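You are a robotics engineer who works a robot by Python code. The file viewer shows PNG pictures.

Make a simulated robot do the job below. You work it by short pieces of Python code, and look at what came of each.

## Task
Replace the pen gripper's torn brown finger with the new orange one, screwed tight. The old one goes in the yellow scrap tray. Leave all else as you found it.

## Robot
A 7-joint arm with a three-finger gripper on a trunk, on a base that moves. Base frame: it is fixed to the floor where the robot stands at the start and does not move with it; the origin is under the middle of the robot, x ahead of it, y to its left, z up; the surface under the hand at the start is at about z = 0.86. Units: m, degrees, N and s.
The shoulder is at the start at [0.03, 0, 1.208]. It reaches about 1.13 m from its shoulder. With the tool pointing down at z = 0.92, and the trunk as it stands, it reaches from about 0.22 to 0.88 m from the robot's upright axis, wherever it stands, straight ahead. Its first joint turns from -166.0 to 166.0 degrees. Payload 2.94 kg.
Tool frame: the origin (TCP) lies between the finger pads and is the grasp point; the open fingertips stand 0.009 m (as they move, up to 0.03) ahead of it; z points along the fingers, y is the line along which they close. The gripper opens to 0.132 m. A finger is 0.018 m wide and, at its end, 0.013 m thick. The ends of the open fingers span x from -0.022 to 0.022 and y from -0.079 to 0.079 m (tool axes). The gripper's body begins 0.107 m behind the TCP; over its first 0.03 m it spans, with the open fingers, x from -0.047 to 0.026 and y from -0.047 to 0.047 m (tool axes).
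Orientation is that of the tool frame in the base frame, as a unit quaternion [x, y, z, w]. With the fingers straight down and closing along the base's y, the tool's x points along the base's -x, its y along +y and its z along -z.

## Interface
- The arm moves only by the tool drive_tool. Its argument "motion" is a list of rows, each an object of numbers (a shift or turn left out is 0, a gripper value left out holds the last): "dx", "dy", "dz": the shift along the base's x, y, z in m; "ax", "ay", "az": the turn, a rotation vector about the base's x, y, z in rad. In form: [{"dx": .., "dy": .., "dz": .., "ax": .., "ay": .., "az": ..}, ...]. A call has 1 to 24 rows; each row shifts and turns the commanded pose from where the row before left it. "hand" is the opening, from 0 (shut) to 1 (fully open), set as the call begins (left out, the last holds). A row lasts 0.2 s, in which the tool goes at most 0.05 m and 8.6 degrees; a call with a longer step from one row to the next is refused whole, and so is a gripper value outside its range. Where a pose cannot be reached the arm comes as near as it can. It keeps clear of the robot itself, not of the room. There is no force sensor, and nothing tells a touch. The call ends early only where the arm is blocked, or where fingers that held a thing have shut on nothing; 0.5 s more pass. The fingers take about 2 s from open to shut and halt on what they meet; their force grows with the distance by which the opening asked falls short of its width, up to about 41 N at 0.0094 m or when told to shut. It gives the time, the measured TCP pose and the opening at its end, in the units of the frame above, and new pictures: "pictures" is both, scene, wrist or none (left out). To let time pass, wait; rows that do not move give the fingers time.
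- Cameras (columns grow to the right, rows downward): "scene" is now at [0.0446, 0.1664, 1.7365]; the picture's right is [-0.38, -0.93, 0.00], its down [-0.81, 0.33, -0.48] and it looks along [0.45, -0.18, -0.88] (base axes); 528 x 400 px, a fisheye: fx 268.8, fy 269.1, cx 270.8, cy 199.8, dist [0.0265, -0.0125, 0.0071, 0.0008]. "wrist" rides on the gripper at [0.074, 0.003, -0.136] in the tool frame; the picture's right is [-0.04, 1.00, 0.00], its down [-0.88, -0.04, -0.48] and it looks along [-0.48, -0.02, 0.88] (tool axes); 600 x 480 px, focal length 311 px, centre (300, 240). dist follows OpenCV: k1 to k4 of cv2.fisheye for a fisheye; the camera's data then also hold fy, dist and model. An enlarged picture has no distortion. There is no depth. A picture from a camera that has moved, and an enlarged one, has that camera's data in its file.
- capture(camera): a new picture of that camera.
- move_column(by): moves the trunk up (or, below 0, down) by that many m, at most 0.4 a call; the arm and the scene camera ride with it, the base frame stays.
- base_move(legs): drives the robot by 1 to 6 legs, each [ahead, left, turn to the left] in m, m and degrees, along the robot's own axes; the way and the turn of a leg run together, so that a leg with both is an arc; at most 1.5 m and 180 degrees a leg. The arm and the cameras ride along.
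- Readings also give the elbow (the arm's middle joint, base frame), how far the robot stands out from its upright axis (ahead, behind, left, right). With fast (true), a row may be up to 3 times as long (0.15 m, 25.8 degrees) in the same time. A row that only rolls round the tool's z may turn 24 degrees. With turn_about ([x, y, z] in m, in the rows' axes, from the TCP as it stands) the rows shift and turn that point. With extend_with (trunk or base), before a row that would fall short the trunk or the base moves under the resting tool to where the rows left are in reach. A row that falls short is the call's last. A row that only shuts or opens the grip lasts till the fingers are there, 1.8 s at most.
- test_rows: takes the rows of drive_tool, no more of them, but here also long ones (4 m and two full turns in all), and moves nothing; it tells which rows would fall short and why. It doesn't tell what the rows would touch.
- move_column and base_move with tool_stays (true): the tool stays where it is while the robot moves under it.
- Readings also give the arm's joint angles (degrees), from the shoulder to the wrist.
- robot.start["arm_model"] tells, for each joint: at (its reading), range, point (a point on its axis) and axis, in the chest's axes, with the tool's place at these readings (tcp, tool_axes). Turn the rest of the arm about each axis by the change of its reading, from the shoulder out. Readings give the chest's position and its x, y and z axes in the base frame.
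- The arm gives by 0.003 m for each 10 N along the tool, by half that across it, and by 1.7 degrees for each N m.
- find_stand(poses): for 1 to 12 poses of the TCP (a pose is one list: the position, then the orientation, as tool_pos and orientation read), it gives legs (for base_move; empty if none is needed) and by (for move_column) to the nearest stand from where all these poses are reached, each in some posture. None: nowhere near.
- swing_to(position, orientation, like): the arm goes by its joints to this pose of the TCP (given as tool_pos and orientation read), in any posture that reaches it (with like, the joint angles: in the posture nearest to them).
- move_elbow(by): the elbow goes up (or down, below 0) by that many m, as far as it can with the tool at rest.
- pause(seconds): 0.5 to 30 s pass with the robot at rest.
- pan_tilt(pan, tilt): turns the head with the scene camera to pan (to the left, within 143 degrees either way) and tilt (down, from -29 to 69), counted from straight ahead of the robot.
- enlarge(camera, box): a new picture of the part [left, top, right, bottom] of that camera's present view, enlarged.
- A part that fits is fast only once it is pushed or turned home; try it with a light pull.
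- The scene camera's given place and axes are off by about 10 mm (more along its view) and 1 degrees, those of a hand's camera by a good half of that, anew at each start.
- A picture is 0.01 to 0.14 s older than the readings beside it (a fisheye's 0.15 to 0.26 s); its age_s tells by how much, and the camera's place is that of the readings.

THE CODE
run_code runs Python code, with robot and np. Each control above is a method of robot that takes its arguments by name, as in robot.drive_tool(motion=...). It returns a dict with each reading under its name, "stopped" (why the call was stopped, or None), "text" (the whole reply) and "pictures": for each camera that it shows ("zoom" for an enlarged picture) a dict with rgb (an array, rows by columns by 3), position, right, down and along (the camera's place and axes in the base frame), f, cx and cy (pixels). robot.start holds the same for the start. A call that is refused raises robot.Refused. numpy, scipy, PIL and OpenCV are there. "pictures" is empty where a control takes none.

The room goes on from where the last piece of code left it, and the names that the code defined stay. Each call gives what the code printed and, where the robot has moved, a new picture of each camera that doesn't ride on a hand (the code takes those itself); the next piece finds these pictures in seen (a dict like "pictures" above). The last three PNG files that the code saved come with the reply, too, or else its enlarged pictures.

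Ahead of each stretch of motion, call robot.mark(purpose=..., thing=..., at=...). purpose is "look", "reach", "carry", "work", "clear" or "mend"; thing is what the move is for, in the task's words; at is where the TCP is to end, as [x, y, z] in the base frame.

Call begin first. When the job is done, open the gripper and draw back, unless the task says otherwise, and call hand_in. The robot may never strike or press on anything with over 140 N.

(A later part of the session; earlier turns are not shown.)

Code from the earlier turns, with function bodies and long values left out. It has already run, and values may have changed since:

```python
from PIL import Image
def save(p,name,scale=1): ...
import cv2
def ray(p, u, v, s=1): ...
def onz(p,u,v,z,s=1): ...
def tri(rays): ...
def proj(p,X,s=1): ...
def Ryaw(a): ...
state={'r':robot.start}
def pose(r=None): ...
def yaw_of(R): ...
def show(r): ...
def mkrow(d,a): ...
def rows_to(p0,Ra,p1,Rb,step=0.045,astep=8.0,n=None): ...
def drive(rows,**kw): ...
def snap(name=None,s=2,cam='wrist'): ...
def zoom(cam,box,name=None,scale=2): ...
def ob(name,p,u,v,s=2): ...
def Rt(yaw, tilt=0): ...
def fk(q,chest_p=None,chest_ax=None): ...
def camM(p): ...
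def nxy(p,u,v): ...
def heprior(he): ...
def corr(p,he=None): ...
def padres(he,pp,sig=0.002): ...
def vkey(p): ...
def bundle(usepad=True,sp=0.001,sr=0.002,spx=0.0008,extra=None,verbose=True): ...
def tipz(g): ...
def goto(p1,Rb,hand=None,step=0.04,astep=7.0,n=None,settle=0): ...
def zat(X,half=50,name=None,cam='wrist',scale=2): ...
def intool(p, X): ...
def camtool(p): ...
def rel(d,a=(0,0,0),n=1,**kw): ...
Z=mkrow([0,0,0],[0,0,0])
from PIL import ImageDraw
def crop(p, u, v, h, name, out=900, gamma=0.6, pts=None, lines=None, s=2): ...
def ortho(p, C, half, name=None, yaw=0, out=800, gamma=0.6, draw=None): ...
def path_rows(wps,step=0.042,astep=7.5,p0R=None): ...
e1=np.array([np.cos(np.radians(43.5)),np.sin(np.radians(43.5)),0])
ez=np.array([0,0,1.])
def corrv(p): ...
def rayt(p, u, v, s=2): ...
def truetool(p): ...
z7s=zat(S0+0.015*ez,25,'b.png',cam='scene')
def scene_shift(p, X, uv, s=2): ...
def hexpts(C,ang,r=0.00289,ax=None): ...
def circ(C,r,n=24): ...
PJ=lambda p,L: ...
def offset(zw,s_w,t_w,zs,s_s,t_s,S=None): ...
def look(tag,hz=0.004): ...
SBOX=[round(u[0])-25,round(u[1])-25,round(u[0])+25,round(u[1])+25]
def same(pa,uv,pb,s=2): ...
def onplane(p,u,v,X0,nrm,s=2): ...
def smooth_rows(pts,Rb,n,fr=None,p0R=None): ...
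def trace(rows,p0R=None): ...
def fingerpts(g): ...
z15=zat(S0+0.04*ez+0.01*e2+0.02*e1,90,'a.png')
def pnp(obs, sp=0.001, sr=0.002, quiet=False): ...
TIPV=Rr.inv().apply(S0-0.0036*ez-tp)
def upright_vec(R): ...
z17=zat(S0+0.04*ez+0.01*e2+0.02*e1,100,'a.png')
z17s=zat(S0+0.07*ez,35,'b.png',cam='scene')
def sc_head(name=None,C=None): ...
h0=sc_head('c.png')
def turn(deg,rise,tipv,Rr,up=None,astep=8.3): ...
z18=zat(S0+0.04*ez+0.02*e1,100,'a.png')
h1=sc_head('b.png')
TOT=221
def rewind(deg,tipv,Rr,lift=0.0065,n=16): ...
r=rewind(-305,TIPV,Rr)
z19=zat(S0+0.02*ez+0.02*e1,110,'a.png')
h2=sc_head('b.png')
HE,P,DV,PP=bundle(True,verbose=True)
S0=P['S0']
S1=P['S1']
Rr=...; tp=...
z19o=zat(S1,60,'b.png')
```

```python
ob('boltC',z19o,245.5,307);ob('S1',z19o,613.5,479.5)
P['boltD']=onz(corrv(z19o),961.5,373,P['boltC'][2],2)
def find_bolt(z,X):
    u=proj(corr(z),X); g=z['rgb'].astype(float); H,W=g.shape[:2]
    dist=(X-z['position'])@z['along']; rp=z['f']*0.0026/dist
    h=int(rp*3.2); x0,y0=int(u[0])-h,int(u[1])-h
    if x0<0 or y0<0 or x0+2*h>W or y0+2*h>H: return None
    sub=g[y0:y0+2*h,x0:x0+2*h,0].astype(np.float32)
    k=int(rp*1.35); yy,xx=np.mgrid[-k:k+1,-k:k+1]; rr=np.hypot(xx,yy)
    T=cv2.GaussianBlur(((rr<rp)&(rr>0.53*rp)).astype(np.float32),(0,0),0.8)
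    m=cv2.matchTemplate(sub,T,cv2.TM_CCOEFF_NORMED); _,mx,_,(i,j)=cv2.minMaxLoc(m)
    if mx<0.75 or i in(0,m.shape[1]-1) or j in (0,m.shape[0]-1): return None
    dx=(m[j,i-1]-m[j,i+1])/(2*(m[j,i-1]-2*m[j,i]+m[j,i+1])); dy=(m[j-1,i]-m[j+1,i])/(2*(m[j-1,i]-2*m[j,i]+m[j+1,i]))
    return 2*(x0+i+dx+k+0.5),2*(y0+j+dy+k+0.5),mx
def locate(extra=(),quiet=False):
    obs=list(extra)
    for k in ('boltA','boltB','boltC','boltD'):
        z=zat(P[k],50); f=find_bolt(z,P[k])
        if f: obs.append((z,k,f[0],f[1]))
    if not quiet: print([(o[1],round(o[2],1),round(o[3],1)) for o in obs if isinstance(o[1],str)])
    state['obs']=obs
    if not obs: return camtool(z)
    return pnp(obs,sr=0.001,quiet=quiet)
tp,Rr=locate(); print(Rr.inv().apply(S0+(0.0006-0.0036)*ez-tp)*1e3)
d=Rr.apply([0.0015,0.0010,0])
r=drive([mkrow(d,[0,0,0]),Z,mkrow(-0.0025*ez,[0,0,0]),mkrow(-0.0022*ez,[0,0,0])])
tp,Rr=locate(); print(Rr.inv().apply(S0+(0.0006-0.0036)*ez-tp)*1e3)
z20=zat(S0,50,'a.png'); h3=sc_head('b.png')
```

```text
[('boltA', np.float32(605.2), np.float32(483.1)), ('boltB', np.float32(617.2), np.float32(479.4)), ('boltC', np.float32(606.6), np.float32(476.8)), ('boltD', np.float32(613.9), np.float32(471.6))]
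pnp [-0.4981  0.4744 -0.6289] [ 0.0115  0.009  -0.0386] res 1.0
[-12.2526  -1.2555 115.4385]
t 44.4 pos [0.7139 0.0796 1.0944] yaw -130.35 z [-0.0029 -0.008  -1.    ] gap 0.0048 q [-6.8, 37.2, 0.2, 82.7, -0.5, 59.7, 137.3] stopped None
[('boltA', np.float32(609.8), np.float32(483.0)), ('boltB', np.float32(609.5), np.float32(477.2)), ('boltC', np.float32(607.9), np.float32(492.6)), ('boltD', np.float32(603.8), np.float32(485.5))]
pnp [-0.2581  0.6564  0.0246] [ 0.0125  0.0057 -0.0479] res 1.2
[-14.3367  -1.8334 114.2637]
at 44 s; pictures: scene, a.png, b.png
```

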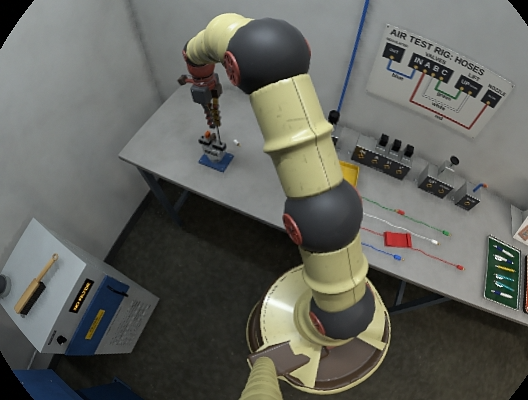

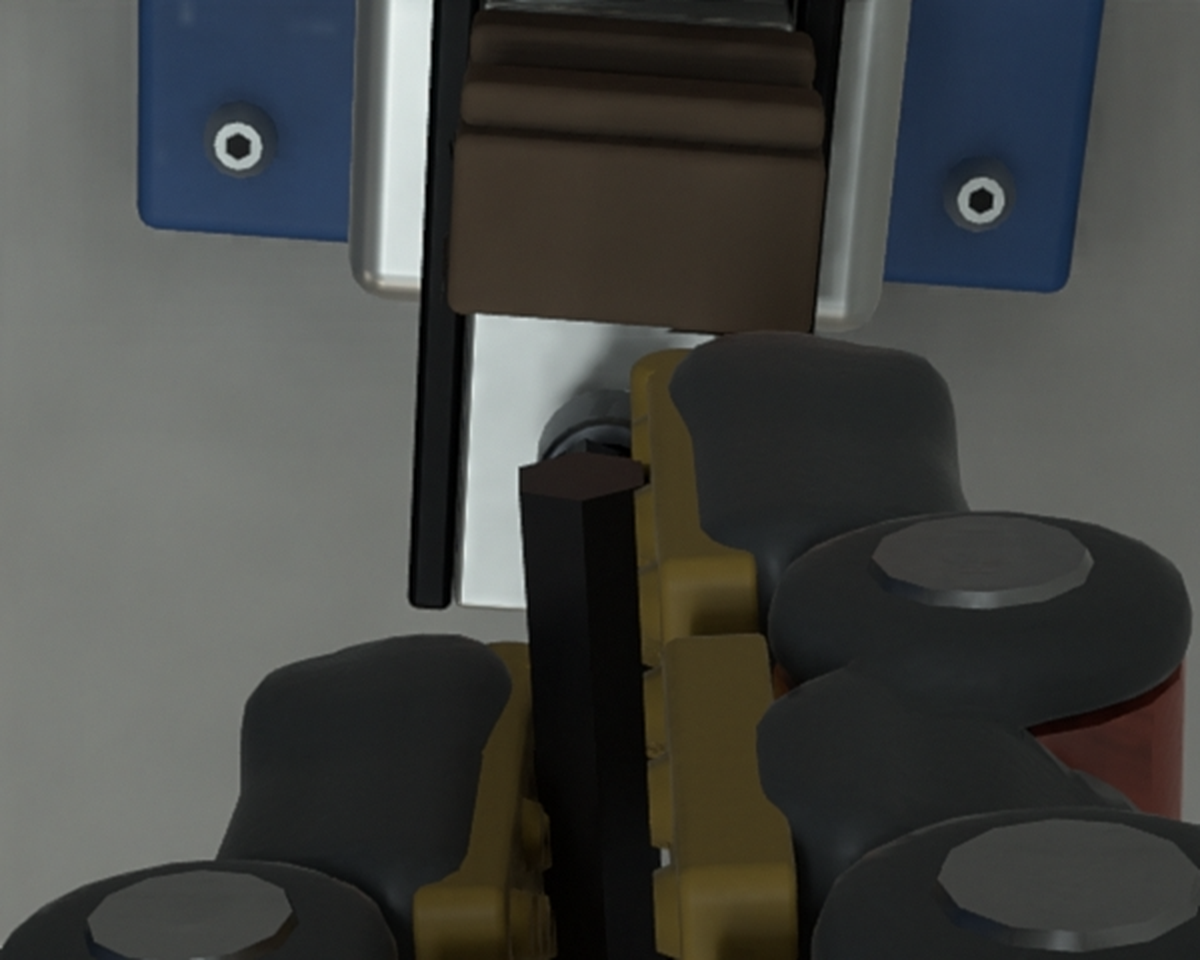

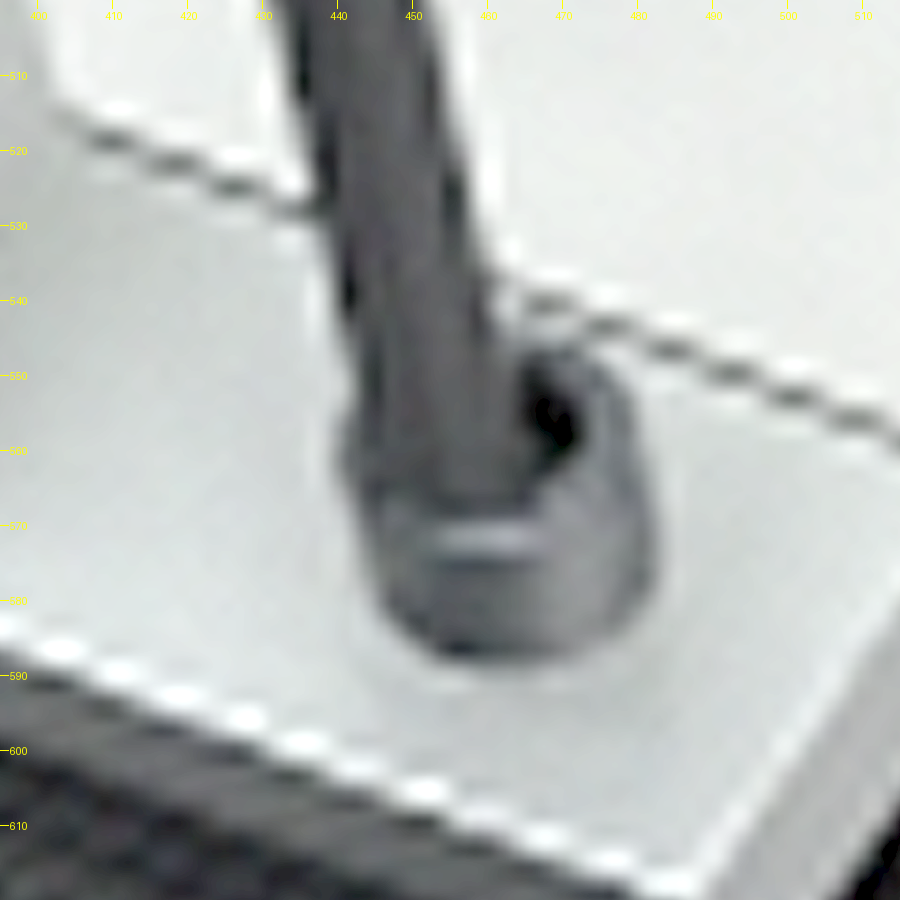

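```python
TIPV=np.array([-0.0135,-0.0027,0.111])
def sock(tp,Rr,rise,S=None):
    S=S0 if S is None else S
    v=Rr.inv().apply(S+(rise-0.0036)*ez-tp); print('socket bottom - tip, tool mm',(v-TIPV)*1e3); return v-TIPV
e=sock(tp,Rr,0.0006); d=Rr.apply([e[0],e[1],0]); d[2]=0
r=drive([mkrow(0.0035*ez,[0,0,0]),mkrow(d,[0,0,0]),Z,mkrow(-0.002*ez,[0,0,0]),mkrow(-0.0015*ez,[0,0,0])])
tp,Rr=locate(); e=sock(tp,Rr,0.0006)
z21=zat(S0,50,'a.png'); h4=sc_head('b.png')
```

```text
socket bottom - tip, tool mm [-0.8367  0.8666  3.2637]
t 45.8 pos [0.715  0.0788 1.0908] yaw -130.35 z [-0.0039 -0.0106 -0.9999] gap 0.0048 q [-6.7, 37.0, 0.5, 83.1, -0.6, 59.2, 137.3] stopped None
[('boltA', np.float32(604.5), np.float32(484.5)), ('boltB', np.float32(611.3), np.float32(479.7)), ('boltC', np.float32(600.1), np.float32(480.3)), ('boltD', np.float32(606.0), np.float32(474.6))]
pnp [-0.4522  0.1219 -0.4349] [ 0.0035  0.0084 -0.0427] res 1.0
socket bottom - tip, tool mm [-0.1973 -0.2817  0.0164]
at 46 s; pictures: scene, a.png, b.png
```

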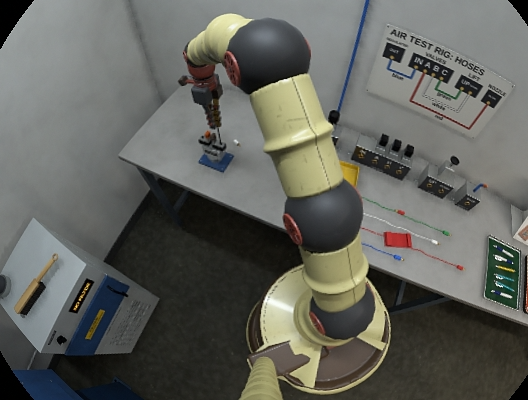

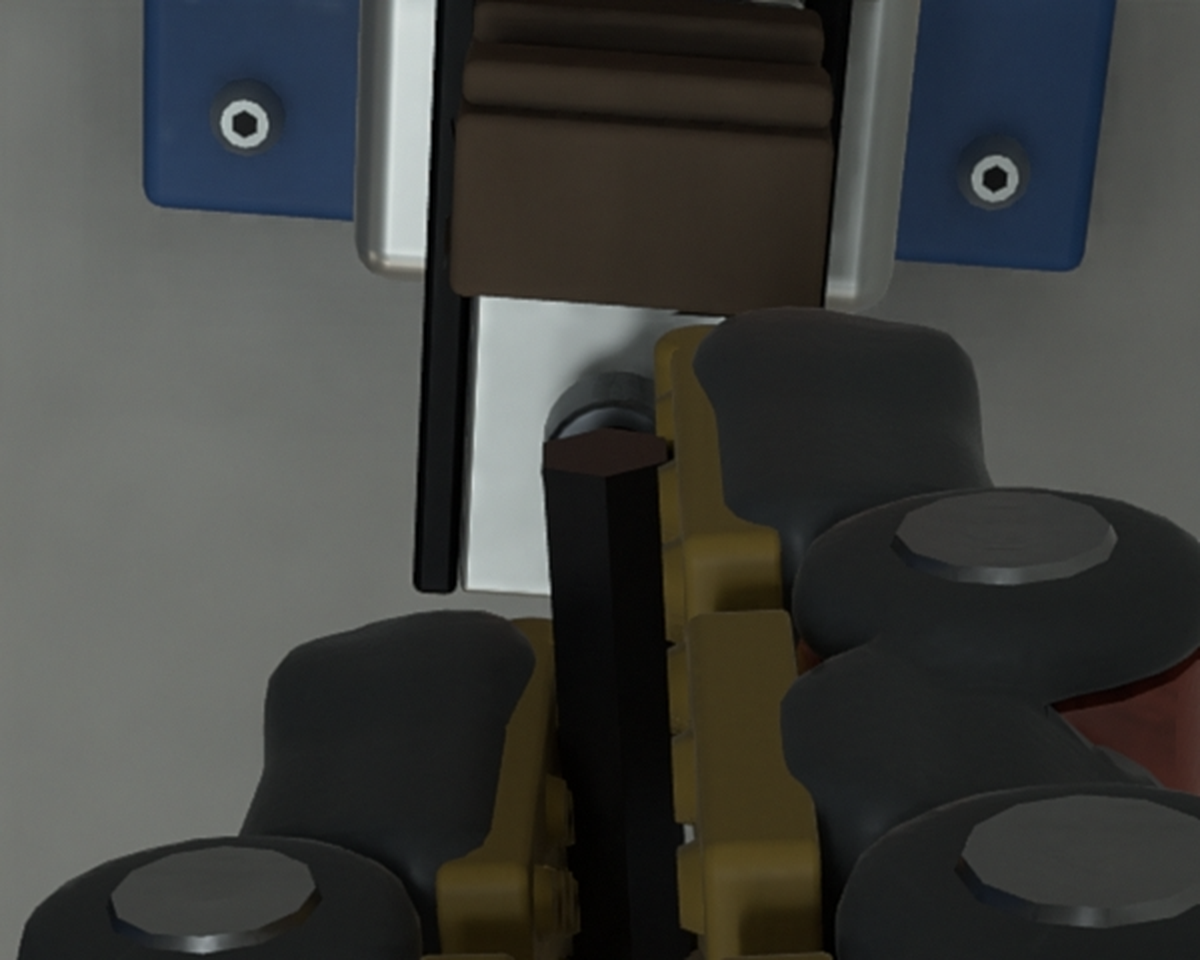

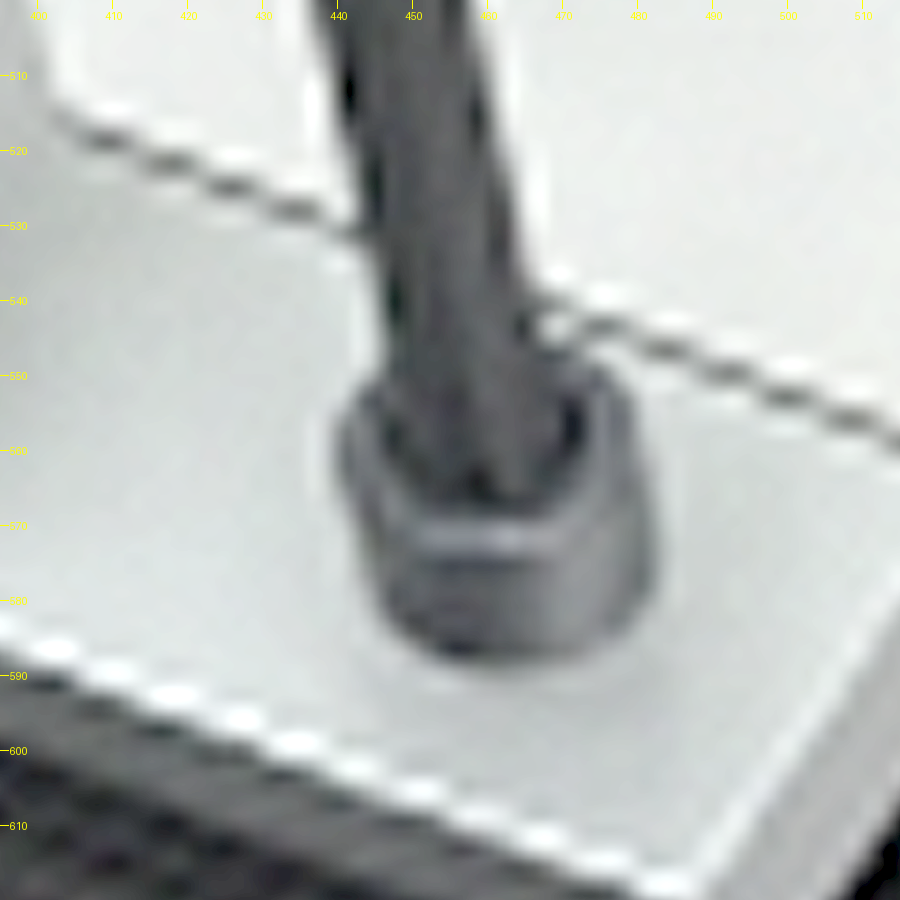

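```python
TIPV=np.array([-0.0136,-0.0028,0.111]); CORV=np.array([-0.013,0,0.019])
def keyup(Rr):
    k=Rr.apply(TIPV-CORV); k/=np.linalg.norm(k); a=np.cross(k,[0,0,-1.]); print('key lean deg',np.degrees(a)); return a
r=turn(305,0.00085,TIPV,Rr,up=keyup(Rr)); TOT+=300
tp,Rr=locate(); e=sock(tp,Rr,TOT/360*0.001); keyup(Rr)
z22=zat(S0,50,'a.png'); h5=sc_head('b.png')
```

```text
key lean deg [-0.3693 -1.6445 -0.    ]
t 50.9 pos [0.6969 0.0585 1.0918] yaw 59.25 z [-0.0372  0.0088 -0.9993] gap 0.0048 q [-4.6, 33.9, 4.3, 82.9, 0.8, 60.5, -55.0] stopped None
t 54.2 pos [0.7153 0.0675 1.091 ] yaw 174.39 z [ 0.0063 -0.0343 -0.9994] gap 0.0048 q [-6.3, 34.5, 5.6, 80.0, -2.2, 59.3, -167.0] stopped None
[('boltB', np.float32(606.0), np.float32(490.2)), ('boltD', np.float32(598.1), np.float32(488.9))]
pnp [ 0.7652  0.2559 -0.6734] [ 0.0041 -0.0159 -0.0179] res 0.9
socket bottom - tip, tool mm [-1.0893 -0.9323 -0.1835]
key lean deg [0.1206 0.2839 0.    ]
at 54 s; pictures: scene, a.png, b.png
```

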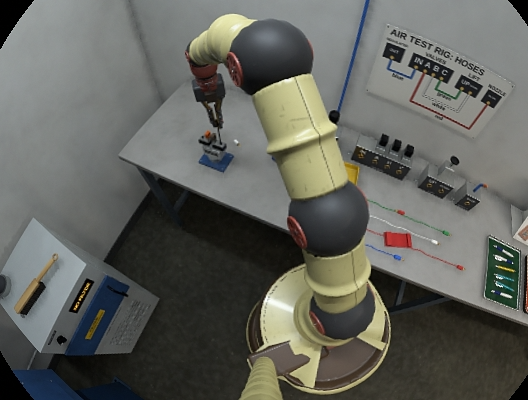

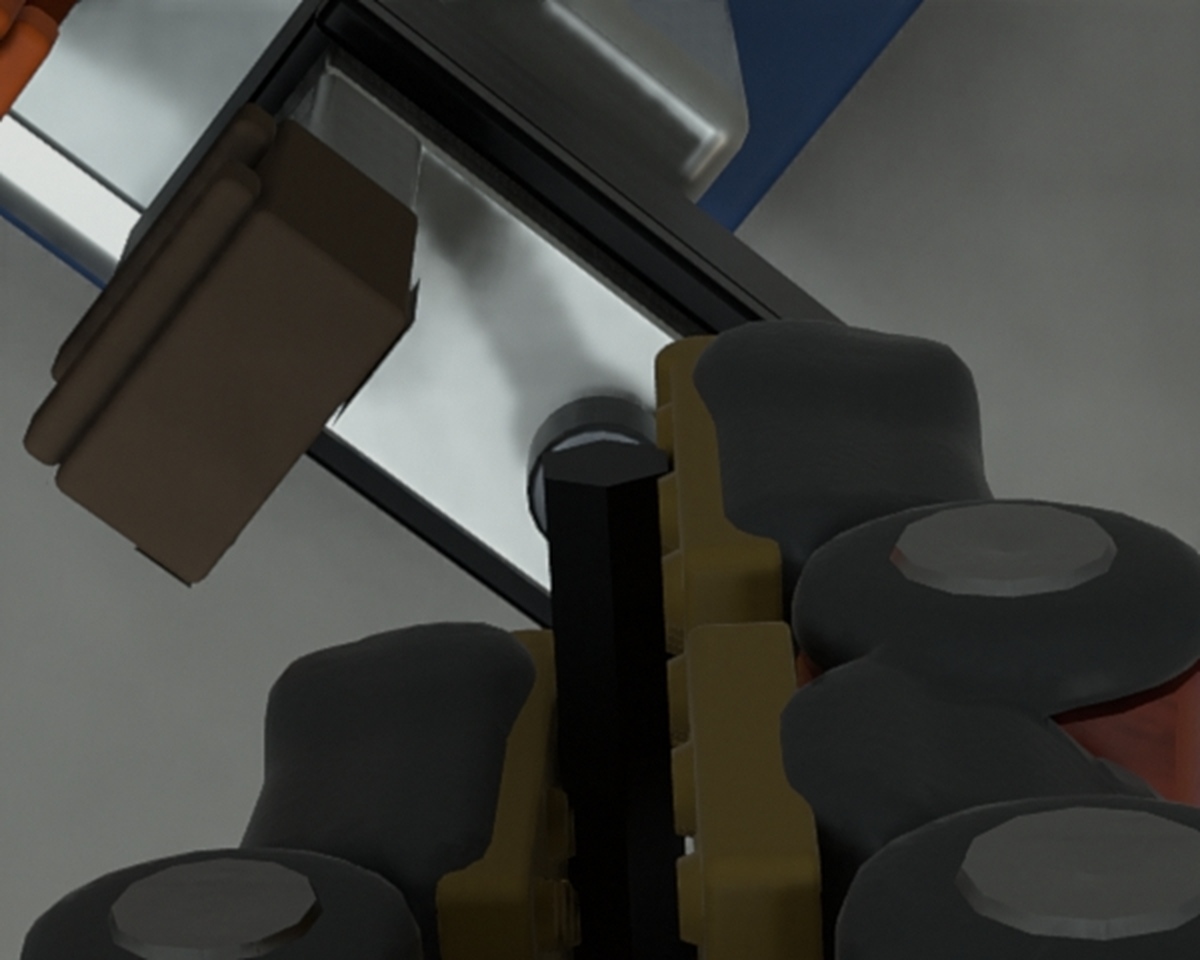

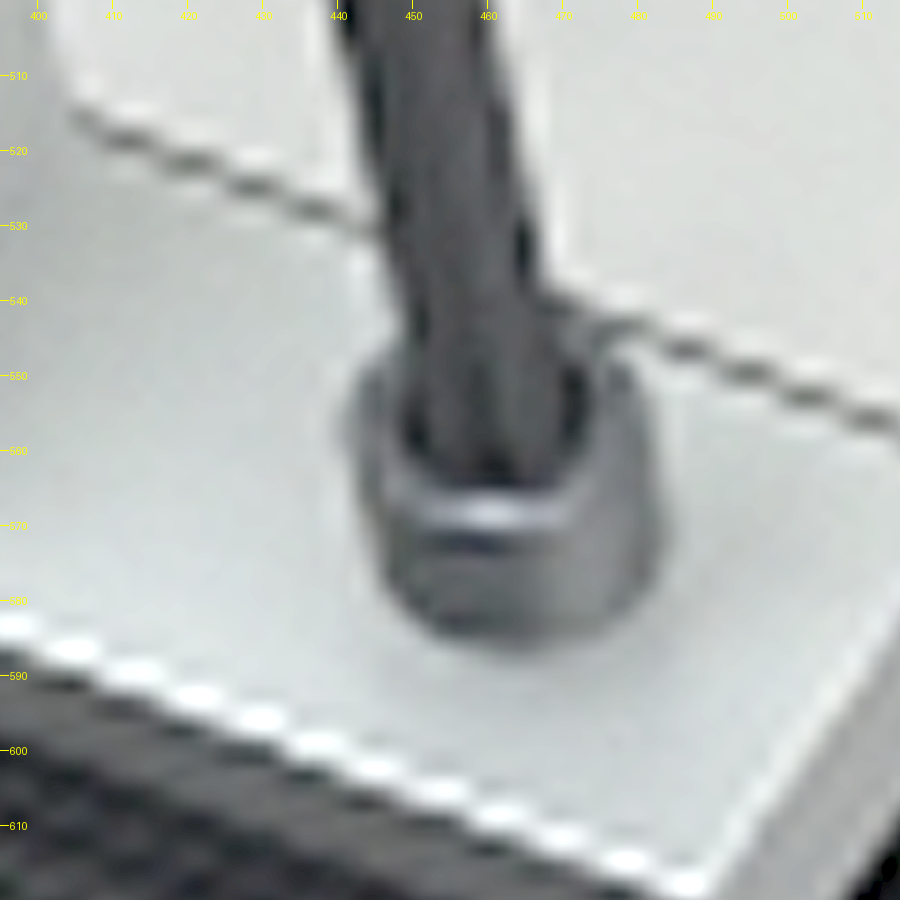

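```python
def side_view(z,S,hs,ss):
    v=S-z['position']; v[2]=0; v/=np.linalg.norm(v); left=np.cross(ez,v)
    A,B=np.meshgrid(ss,hs); X=S+A[...,None]*left+B[...,None]*ez-z['position']
    d=X@z['along']; U=z['cx']+z['f']*(X@z['right'])/d-0.5; V=z['cy']+z['f']*(X@z['down'])/d-0.5
    return cv2.remap(z['rgb'].astype(np.float32).mean(2),U.astype(np.float32),V.astype(np.float32),cv2.INTER_CUBIC),left
def band(prof,ss,w):
    g=np.gradient(prof); k=int(round(w/(ss[1]-ss[0]))); sc=g[k:]-g[:-k]; i=int(np.argmax(sc)); m=5
    def cen(j,sg):
        a=np.clip(sg*g[max(0,j-m):j+m+1],0,None); return (a*ss[max(0,j-m):j+m+1]).sum()/a.sum()
    return (cen(i,-1)+cen(i+k,1))/2
def reg_shift(z,ref,box=(60,380,260,640)):
    # px shift (2x) of a static patch (orange finger and its screw)
    x0,y0,x1,y1=[b//2 for b in box]
    A=cv2.cvtColor(ref['rgb'],cv2.COLOR_RGB2GRAY).astype(np.float32); B=cv2.cvtColor(z['rgb'],cv2.COLOR_RGB2GRAY).astype(np.float32)
    m=cv2.matchTemplate(B[y0-8:y1+8,x0-8:x1+8],A[y0:y1,x0:x1],cv2.TM_CCOEFF_NORMED); _,mx,_,(i,j)=cv2.minMaxLoc(m)
    W=np.array([[1,0,x0+i-8],[0,1,y0+j-8]],np.float32)
    _,W=cv2.findTransformECC(A[y0:y1,x0:x1],B,W,cv2.MOTION_TRANSLATION,(3,50,1e-5),None,3)
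    return 2*np.array([W[0,2]-x0,W[1,2]-y0])
def sreg(z): return scene_shift(z,S0,np.array([455.5,561])+reg_shift(z,z7s,(190,640,440,780)))
def key_lateral(z,rise,S=None,hk=(0.016,0.028)):
    S=S0 if S is None else S
    q=sreg(z); ss=np.arange(-80,81)*1e-4
    a,left=side_view(q,S,np.linspace(*hk,30),ss); k=band(a.mean(0),ss,0.0054)
    b,_=side_view(q,S,np.linspace(-0.005,-0.001,15)+rise,ss); h=band(b.mean(0),ss,0.0098)
    hs=np.arange(-200,100)*1e-4; c,_=side_view(q,S,hs,np.linspace(-0.0012,0.0012,9)); g=np.gradient(c.mean(1))
    w=(hs>-0.0135+rise-0.0012)&(hs<-0.0095+rise); j=np.argmin(np.where(w,g,0)); a=np.clip(-g[j-8:j+9],0,None)
    low=(a*hs[j-8:j+9]).sum()/a.sum()
    print('key left of axis %.2f mm, head %.2f mm, head lower edge %.2f'%(k*1e3,h*1e3,low*1e3)); return k-h,left,low
for z,ri in ((z17s,None),(h0,0),(h1,.0006),(h2,.0006),(h3,.0006),(h4,.0006),(h5,.0014)):
    if ri is not None: key_lateral(z,ri)
TIPV=np.array([-0.0140,-0.0038,0.111])
r=rewind(-305,TIPV,Rr,lift=0.0072)
tp,Rr=locate(); e=sock(tp,Rr,TOT/360*0.001); keyup(Rr)
z23=zat(S0,50,'a.png'); h6=sc_head('b.png'); k,left,low=key_lateral(h6,TOT/360e3); print('predicted left',-Rr.apply([e[0],e[1],0])@left*1e3)
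```

```text
key left of axis -0.41 mm, head -0.03 mm, head lower edge -10.95
key left of axis -1.07 mm, head -0.01 mm, head lower edge -10.49
key left of axis -0.78 mm, head -0.09 mm, head lower edge -10.46
key left of axis 0.84 mm, head -0.02 mm, head lower edge -10.38
key left of axis -0.48 mm, head -0.00 mm, head lower edge -10.51
key left of axis -0.76 mm, head -0.12 mm, head lower edge -9.67
t 58.4 pos [0.7118 0.0783 1.0994] yaw -130.56 z [ 0.0246 -0.0151 -0.9996] gap 0.0048 q [-6.8, 31.1, 9.6, 79.1, -1.0, 58.4, 138.0] stopped None
[('boltA', np.float32(592.0), np.float32(486.4)), ('boltB', np.float32(595.0), np.float32(484.1)), ('boltC', np.float32(589.0), np.float32(476.5)), ('boltD', np.float32(592.8), np.float32(475.2))]
pnp [ 0.5003 -0.5593 -0.5745] [-0.0093 -0.0109 -0.0341] res 1.0
socket bottom - tip, tool mm [ 0.2429 -0.9356  7.5416]
key lean deg [-0.371  -0.6138 -0.    ]
key left of axis -1.71 mm, head -0.08 mm, head lower edge -9.67
predicted left -0.7268611344923078
at 58 s; pictures: scene, a.png, b.png
```

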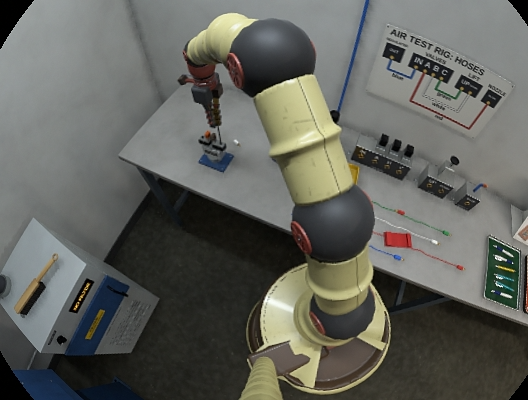

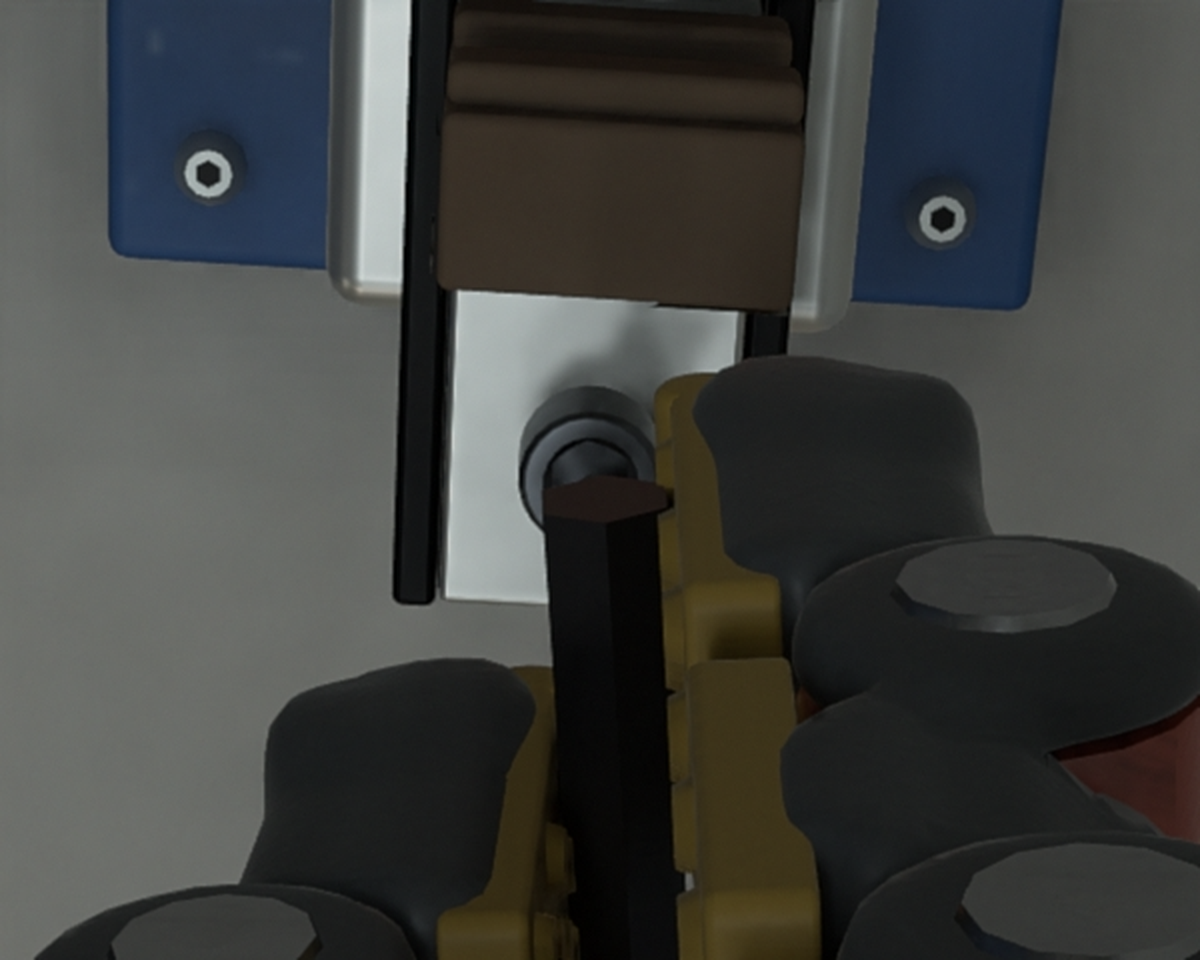

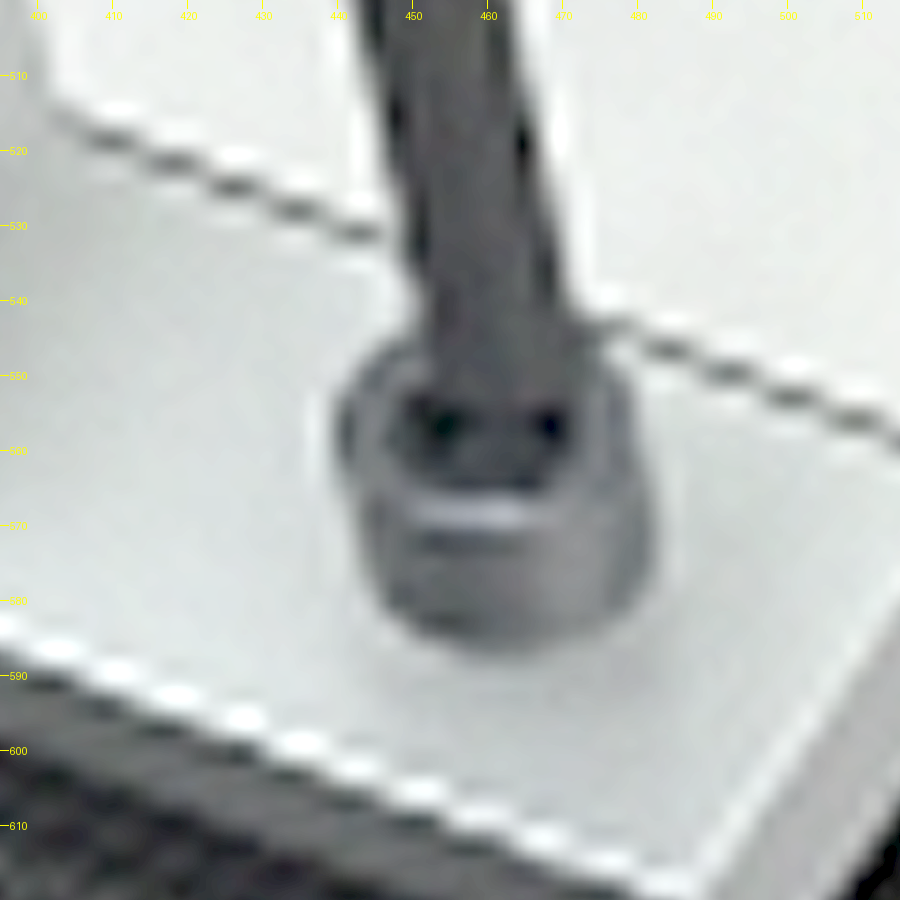

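```python
def err(rise,S=None,hk=(0.016,0.028),use_scene=True):
    tp,Rr=locate(quiet=True); e=sock(tp,Rr,rise,S); d=Rr.apply(e)
    if use_scene:
        z=sc_head(); k,left,low=key_lateral(z,rise,S,hk); m=-(k+0.0005)-d@left
        print('  scene-wrist %.2f'%(m*1e3)); state['low']=low
        if abs(m)<0.002: d=d+0.6*m*left
    return d,tp,Rr
def insert(rise,S=None,use_scene=True,press=0.0006):
    d,tp,Rr=err(rise,S,use_scene=use_scene)
    if np.hypot(*d[:2])>0.0005:
        drive([mkrow(np.r_[d[:2],min(0,d[2]+0.0048)]/2,[0,0,0])]*2)
        d,tp,Rr=err(rise,S,use_scene=use_scene)
    dz=d[2]-press
    drive([mkrow([d[0],d[1],0],[0,0,0]),mkrow([0,0,dz*0.2],[0,0,0]),mkrow([0,0,dz*0.4],[0,0,0]),mkrow([0,0,dz*0.4],[0,0,0])])
    d,tp,Rr=err(rise,S,use_scene=use_scene)
    return d[2]>-0.0012,d,tp,Rr
ok,d,tp,Rr=insert(TOT/360e3); print(ok)
z24=zat(S0,50,'a.png'); h7=sc_head('b.png')
```

```text
socket bottom - tip, tool mm [ 0.243  -0.9349  7.5418]
key left of axis -1.70 mm, head -0.02 mm, head lower edge -9.75
  scene-wrist 0.52
t 59.1 pos [0.7109 0.0797 1.0971] yaw -130.45 z [ 0.0246 -0.0151 -0.9996] gap 0.0048 q [-6.9, 31.1, 9.8, 79.3, -1.1, 58.0, 137.9] stopped None
socket bottom - tip, tool mm [ 0.4187 -0.3362  4.5675]
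key left of axis -1.51 mm, head -0.09 mm, head lower edge -9.66
  scene-wrist 0.42
t 59.9 pos [0.7122 0.0795 1.0958] yaw -130.56 z [ 0.0272 -0.0161 -0.9995] gap 0.0048 q [-7.0, 31.3, 9.8, 79.1, -1.3, 57.9, 138.2] stopped None
socket bottom - tip, tool mm [-0.4498  0.5613  3.448 ]
key left of axis 0.27 mm, head -0.04 mm, head lower edge -9.64
  scene-wrist -0.08
False
at 60 s; pictures: scene, a.png, b.png
```

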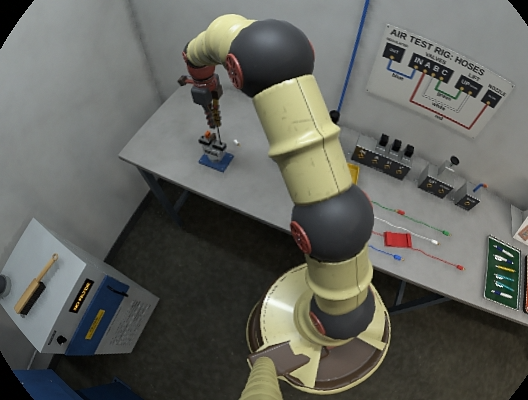

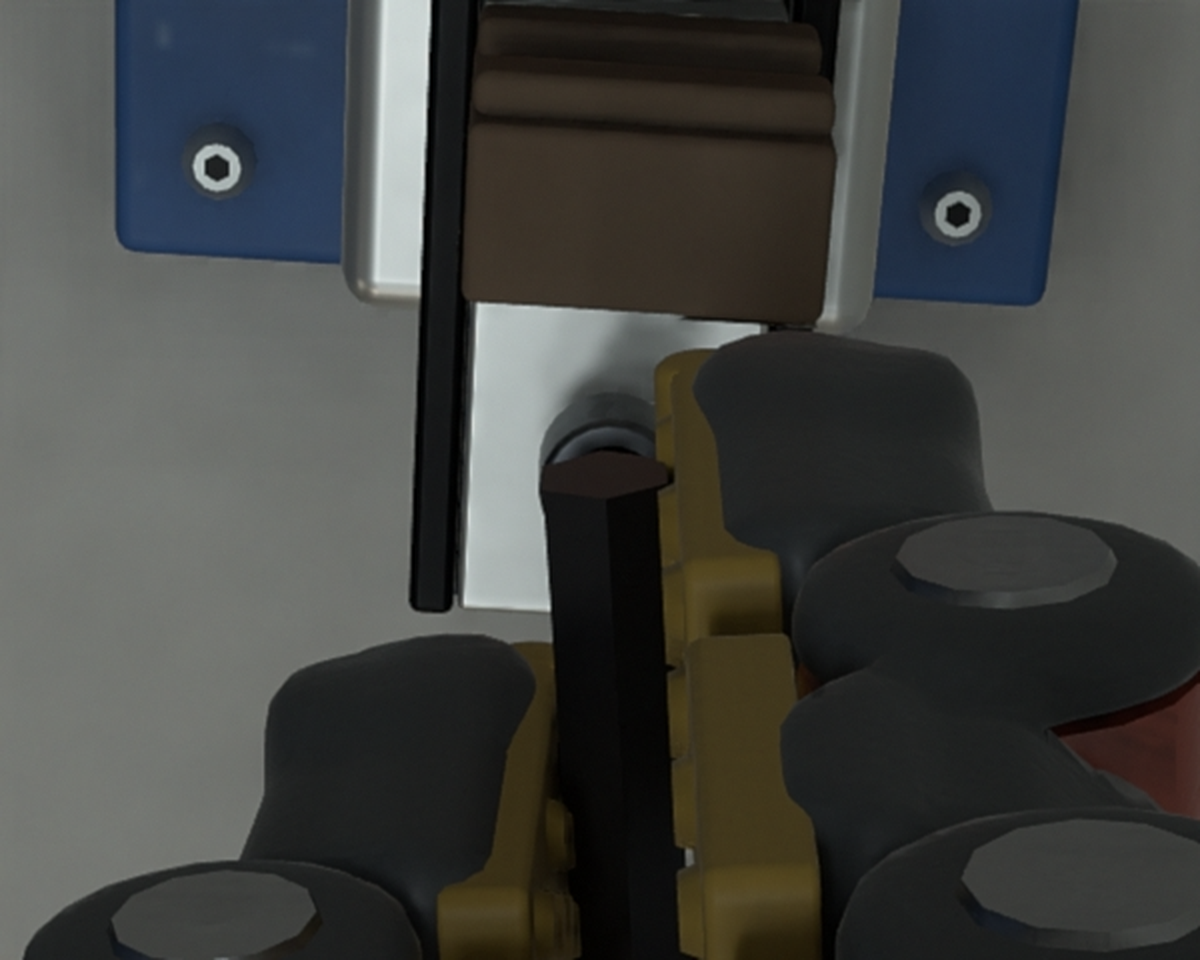

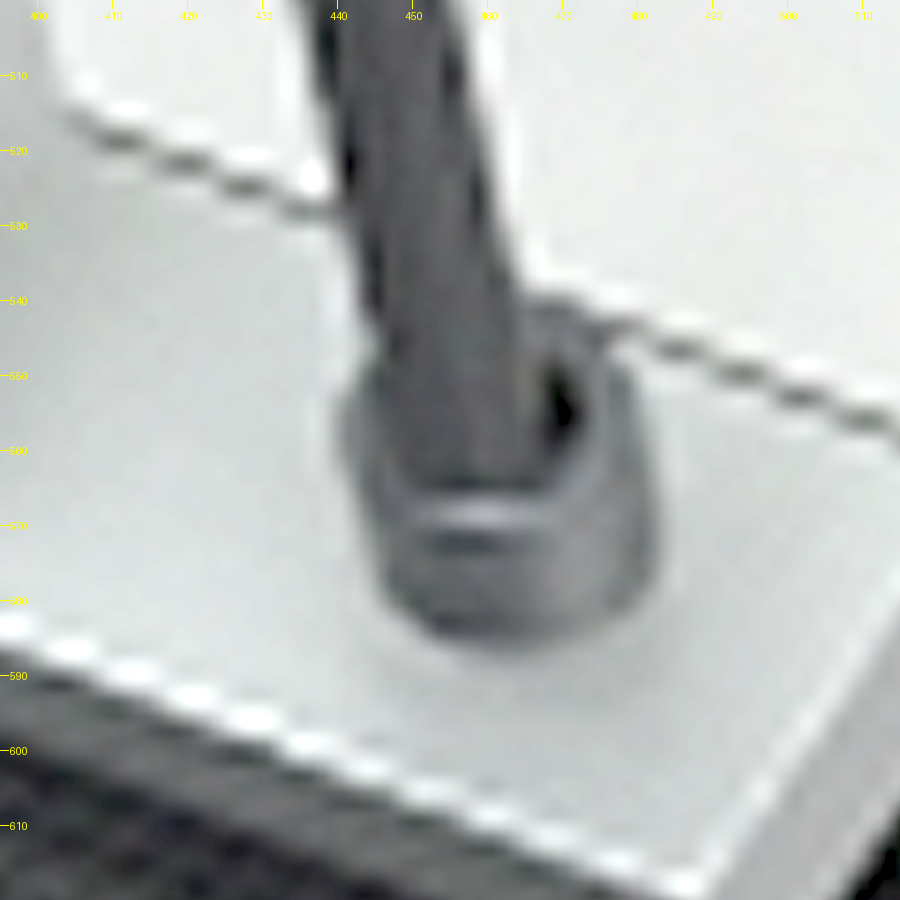

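```python
def reseat(d,rise,S=None,use_scene=True):
    drive([mkrow(0.0035*ez,[0,0,0]),mkrow([d[0],d[1],0],[0,0,0]),Z,mkrow(-0.0015*ez,[0,0,0]),mkrow(-0.002*ez,[0,0,0])])
    d,tp,Rr=err(rise,S,use_scene=use_scene); return d[2]>-0.0012,d,tp,Rr
ok,d,tp,Rr=reseat(d,TOT/360e3); print(ok)
if ok:
    r=turn(305,0.00085,TIPV,Rr,up=keyup(Rr)); TOT+=300
    d,tp,Rr=err(TOT/360e3); keyup(Rr)
z25=zat(S0,50,'a.png'); h8=sc_head('b.png')
```

```text
t 61.2 pos [0.7111 0.0799 1.0917] yaw -130.56 z [ 0.0272 -0.0161 -0.9995] gap 0.0048 q [-7.0, 31.5, 10.0, 79.0, -1.3, 57.7, 138.1] stopped None
socket bottom - tip, tool mm [-0.6195 -0.7591 -0.608 ]
key left of axis 0.31 mm, head 0.01 mm, head lower edge -9.75
  scene-wrist -0.72
True
key lean deg [-0.2696 -0.6153 -0.    ]
t 66.4 pos [0.6967 0.0579 1.0924] yaw 59.00 z [-0.0441  0.0049 -0.999 ] gap 0.0048 q [-4.8, 30.7, 12.0, 77.6, 0.6, 61.9, -54.5] stopped None
t 69.5 pos [0.7157 0.0695 1.0923] yaw 174.62 z [ 0.0018 -0.0461 -0.9989] gap 0.0048 q [-6.7, 31.7, 12.3, 75.2, -2.9, 60.7, -166.5] stopped None
socket bottom - tip, tool mm [-0.2494  0.5725 -0.6736]
key left of axis -0.28 mm, head -0.09 mm, head lower edge -9.79
  scene-wrist 0.24
key lean deg [ 0.165  -0.1843  0.    ]
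at 70 s; pictures: scene, a.png, b.png
```

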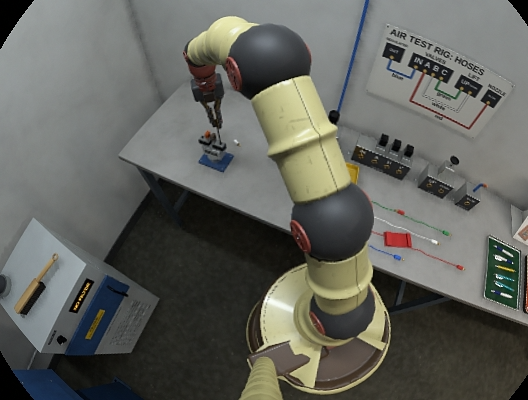

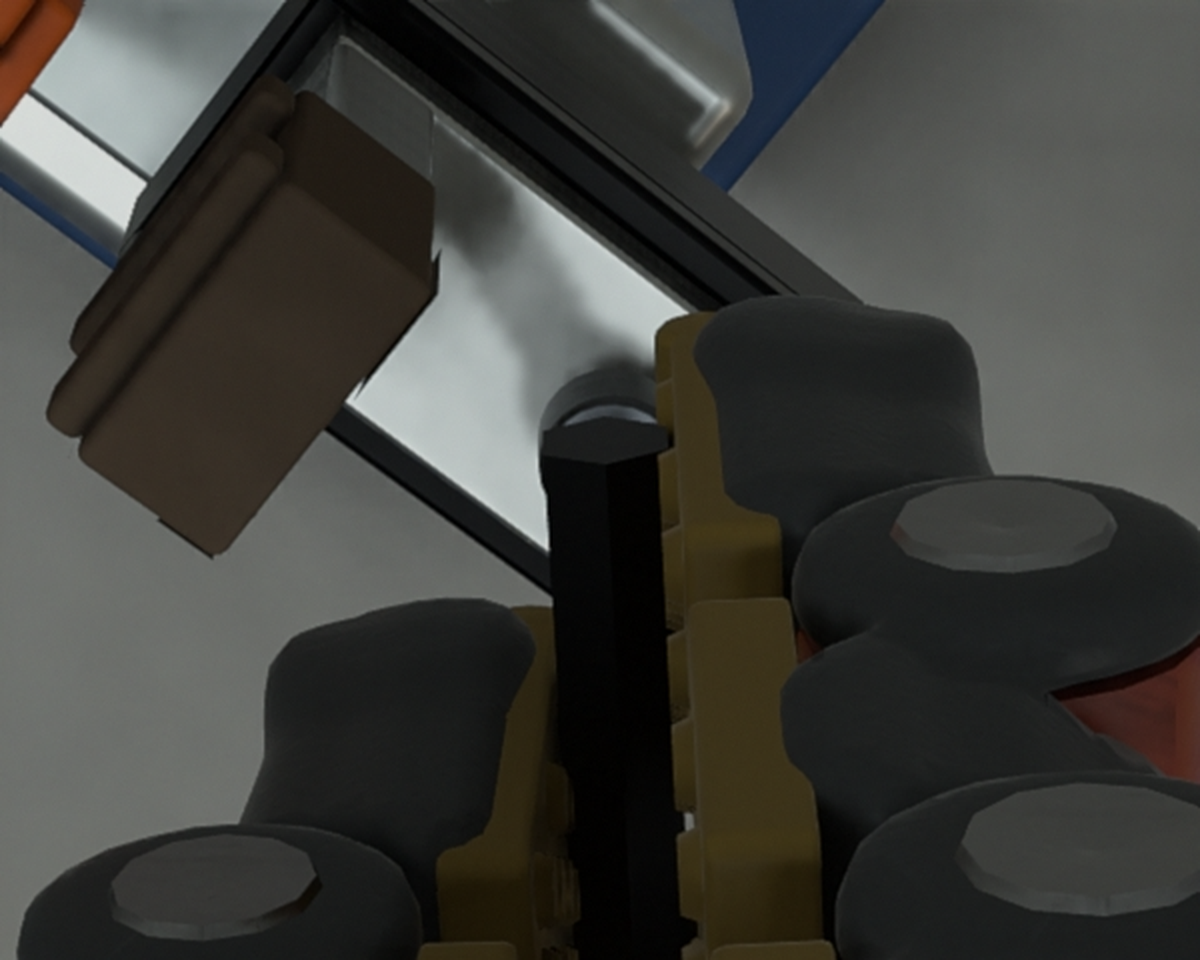

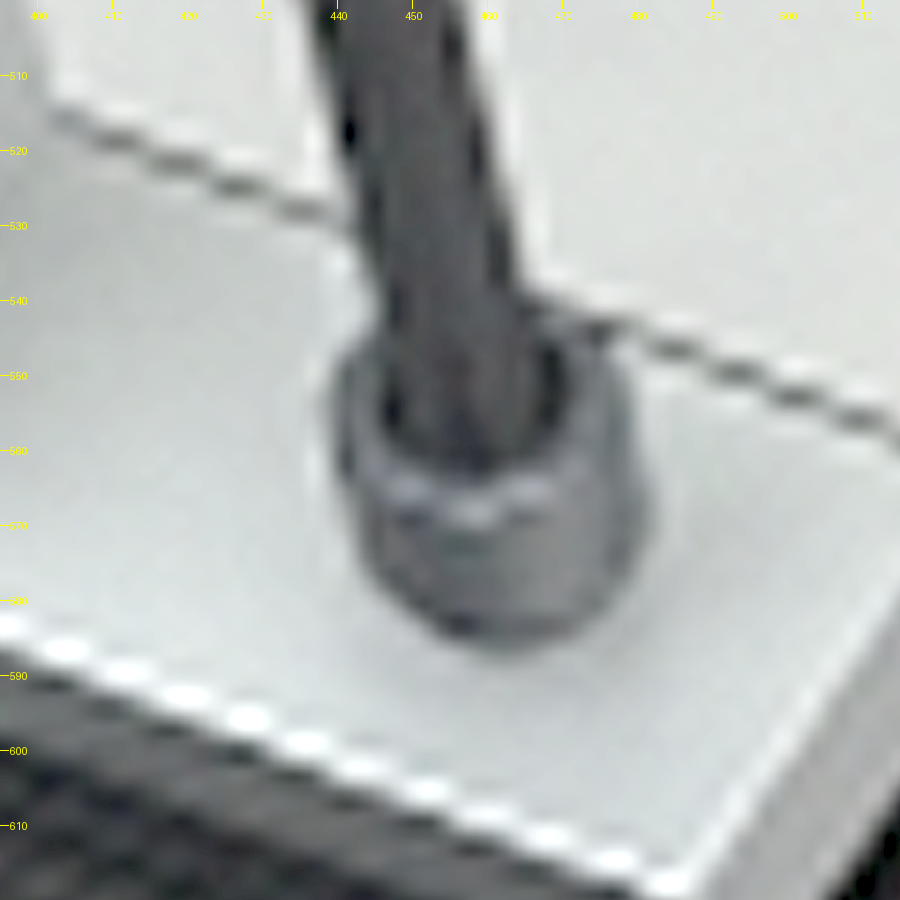

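```python
def head_strip(zs,name):
    ims=[]
    for z in zs:
        q=sreg(z); hs=np.arange(120,-161,-1)*1e-4; ss=np.arange(65,-66,-1)*1e-4
        a,_=side_view(q,S0,hs,ss); a=(np.clip(a/np.percentile(a,99),0,1)**0.6*255).astype(np.uint8); ims.append(a)
    im=Image.fromarray(np.hstack(ims)).convert('RGB'); k=2 if len(zs)<=5 else 1.3
    im=im.resize((int(im.width*k),int(im.height*k)),Image.LANCZOS); d=ImageDraw.Draw(im)
    for m in range(-15,12):
        y=(120-10*m+0.5)*k
        for i in range(len(zs)): d.line([131*k*i,y,131*k*i+8,y],fill='red')
        d.text((10,y-5),str(m),fill='red')
    im.save(name)
def rim(z,rise):
    q=sreg(z); hs=np.arange(-200,150)*1e-4; c,_=side_view(q,S0,hs,np.linspace(-0.0012,0.0012,9)); pr=c.mean(1)
    w=(hs>-0.0075+rise)&(hs<-0.0025+rise); j=np.argmax(np.where(w,pr,0)); a=pr[j-8:j+9]-pr[j-8:j+9].min()
    return (a*hs[j-8:j+9]).sum()/a.sum()*1e3
TIPV=np.array([-0.0141,-0.0036,0.1105])
r=rewind(-305,TIPV,Rr,lift=0.0068)
d,tp,Rr=err(TOT/360e3)
z26=zat(S0,50,'a.png'); h9=sc_head()
print([round(rim(z,t/360e3),2) for z,t in ((h0,30),(h1,221),(h4,221),(h5,521),(h6,521),(h8,821),(h9,821))])
head_strip([h0,h4,h6,h8,h9],'b.png')
```

```text
t 73.8 pos [0.7105 0.0813 1.0992] yaw -130.65 z [ 0.0441 -0.0194 -0.9988] gap 0.0048 q [-7.3, 27.8, 15.3, 76.8, -1.6, 57.4, 138.7] stopped None
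socket bottom - tip, tool mm [-1.2148  0.3419  5.1942]
key left of axis 0.88 mm, head -0.09 mm, head lower edge -10.07
  scene-wrist -0.20
[np.float64(-4.45), np.float64(-4.07), np.float64(-4.17), np.float64(-2.94), np.float64(-2.94), np.float64(-2.44), np.float64(-2.74)]
at 74 s; pictures: scene, a.png, b.png
```

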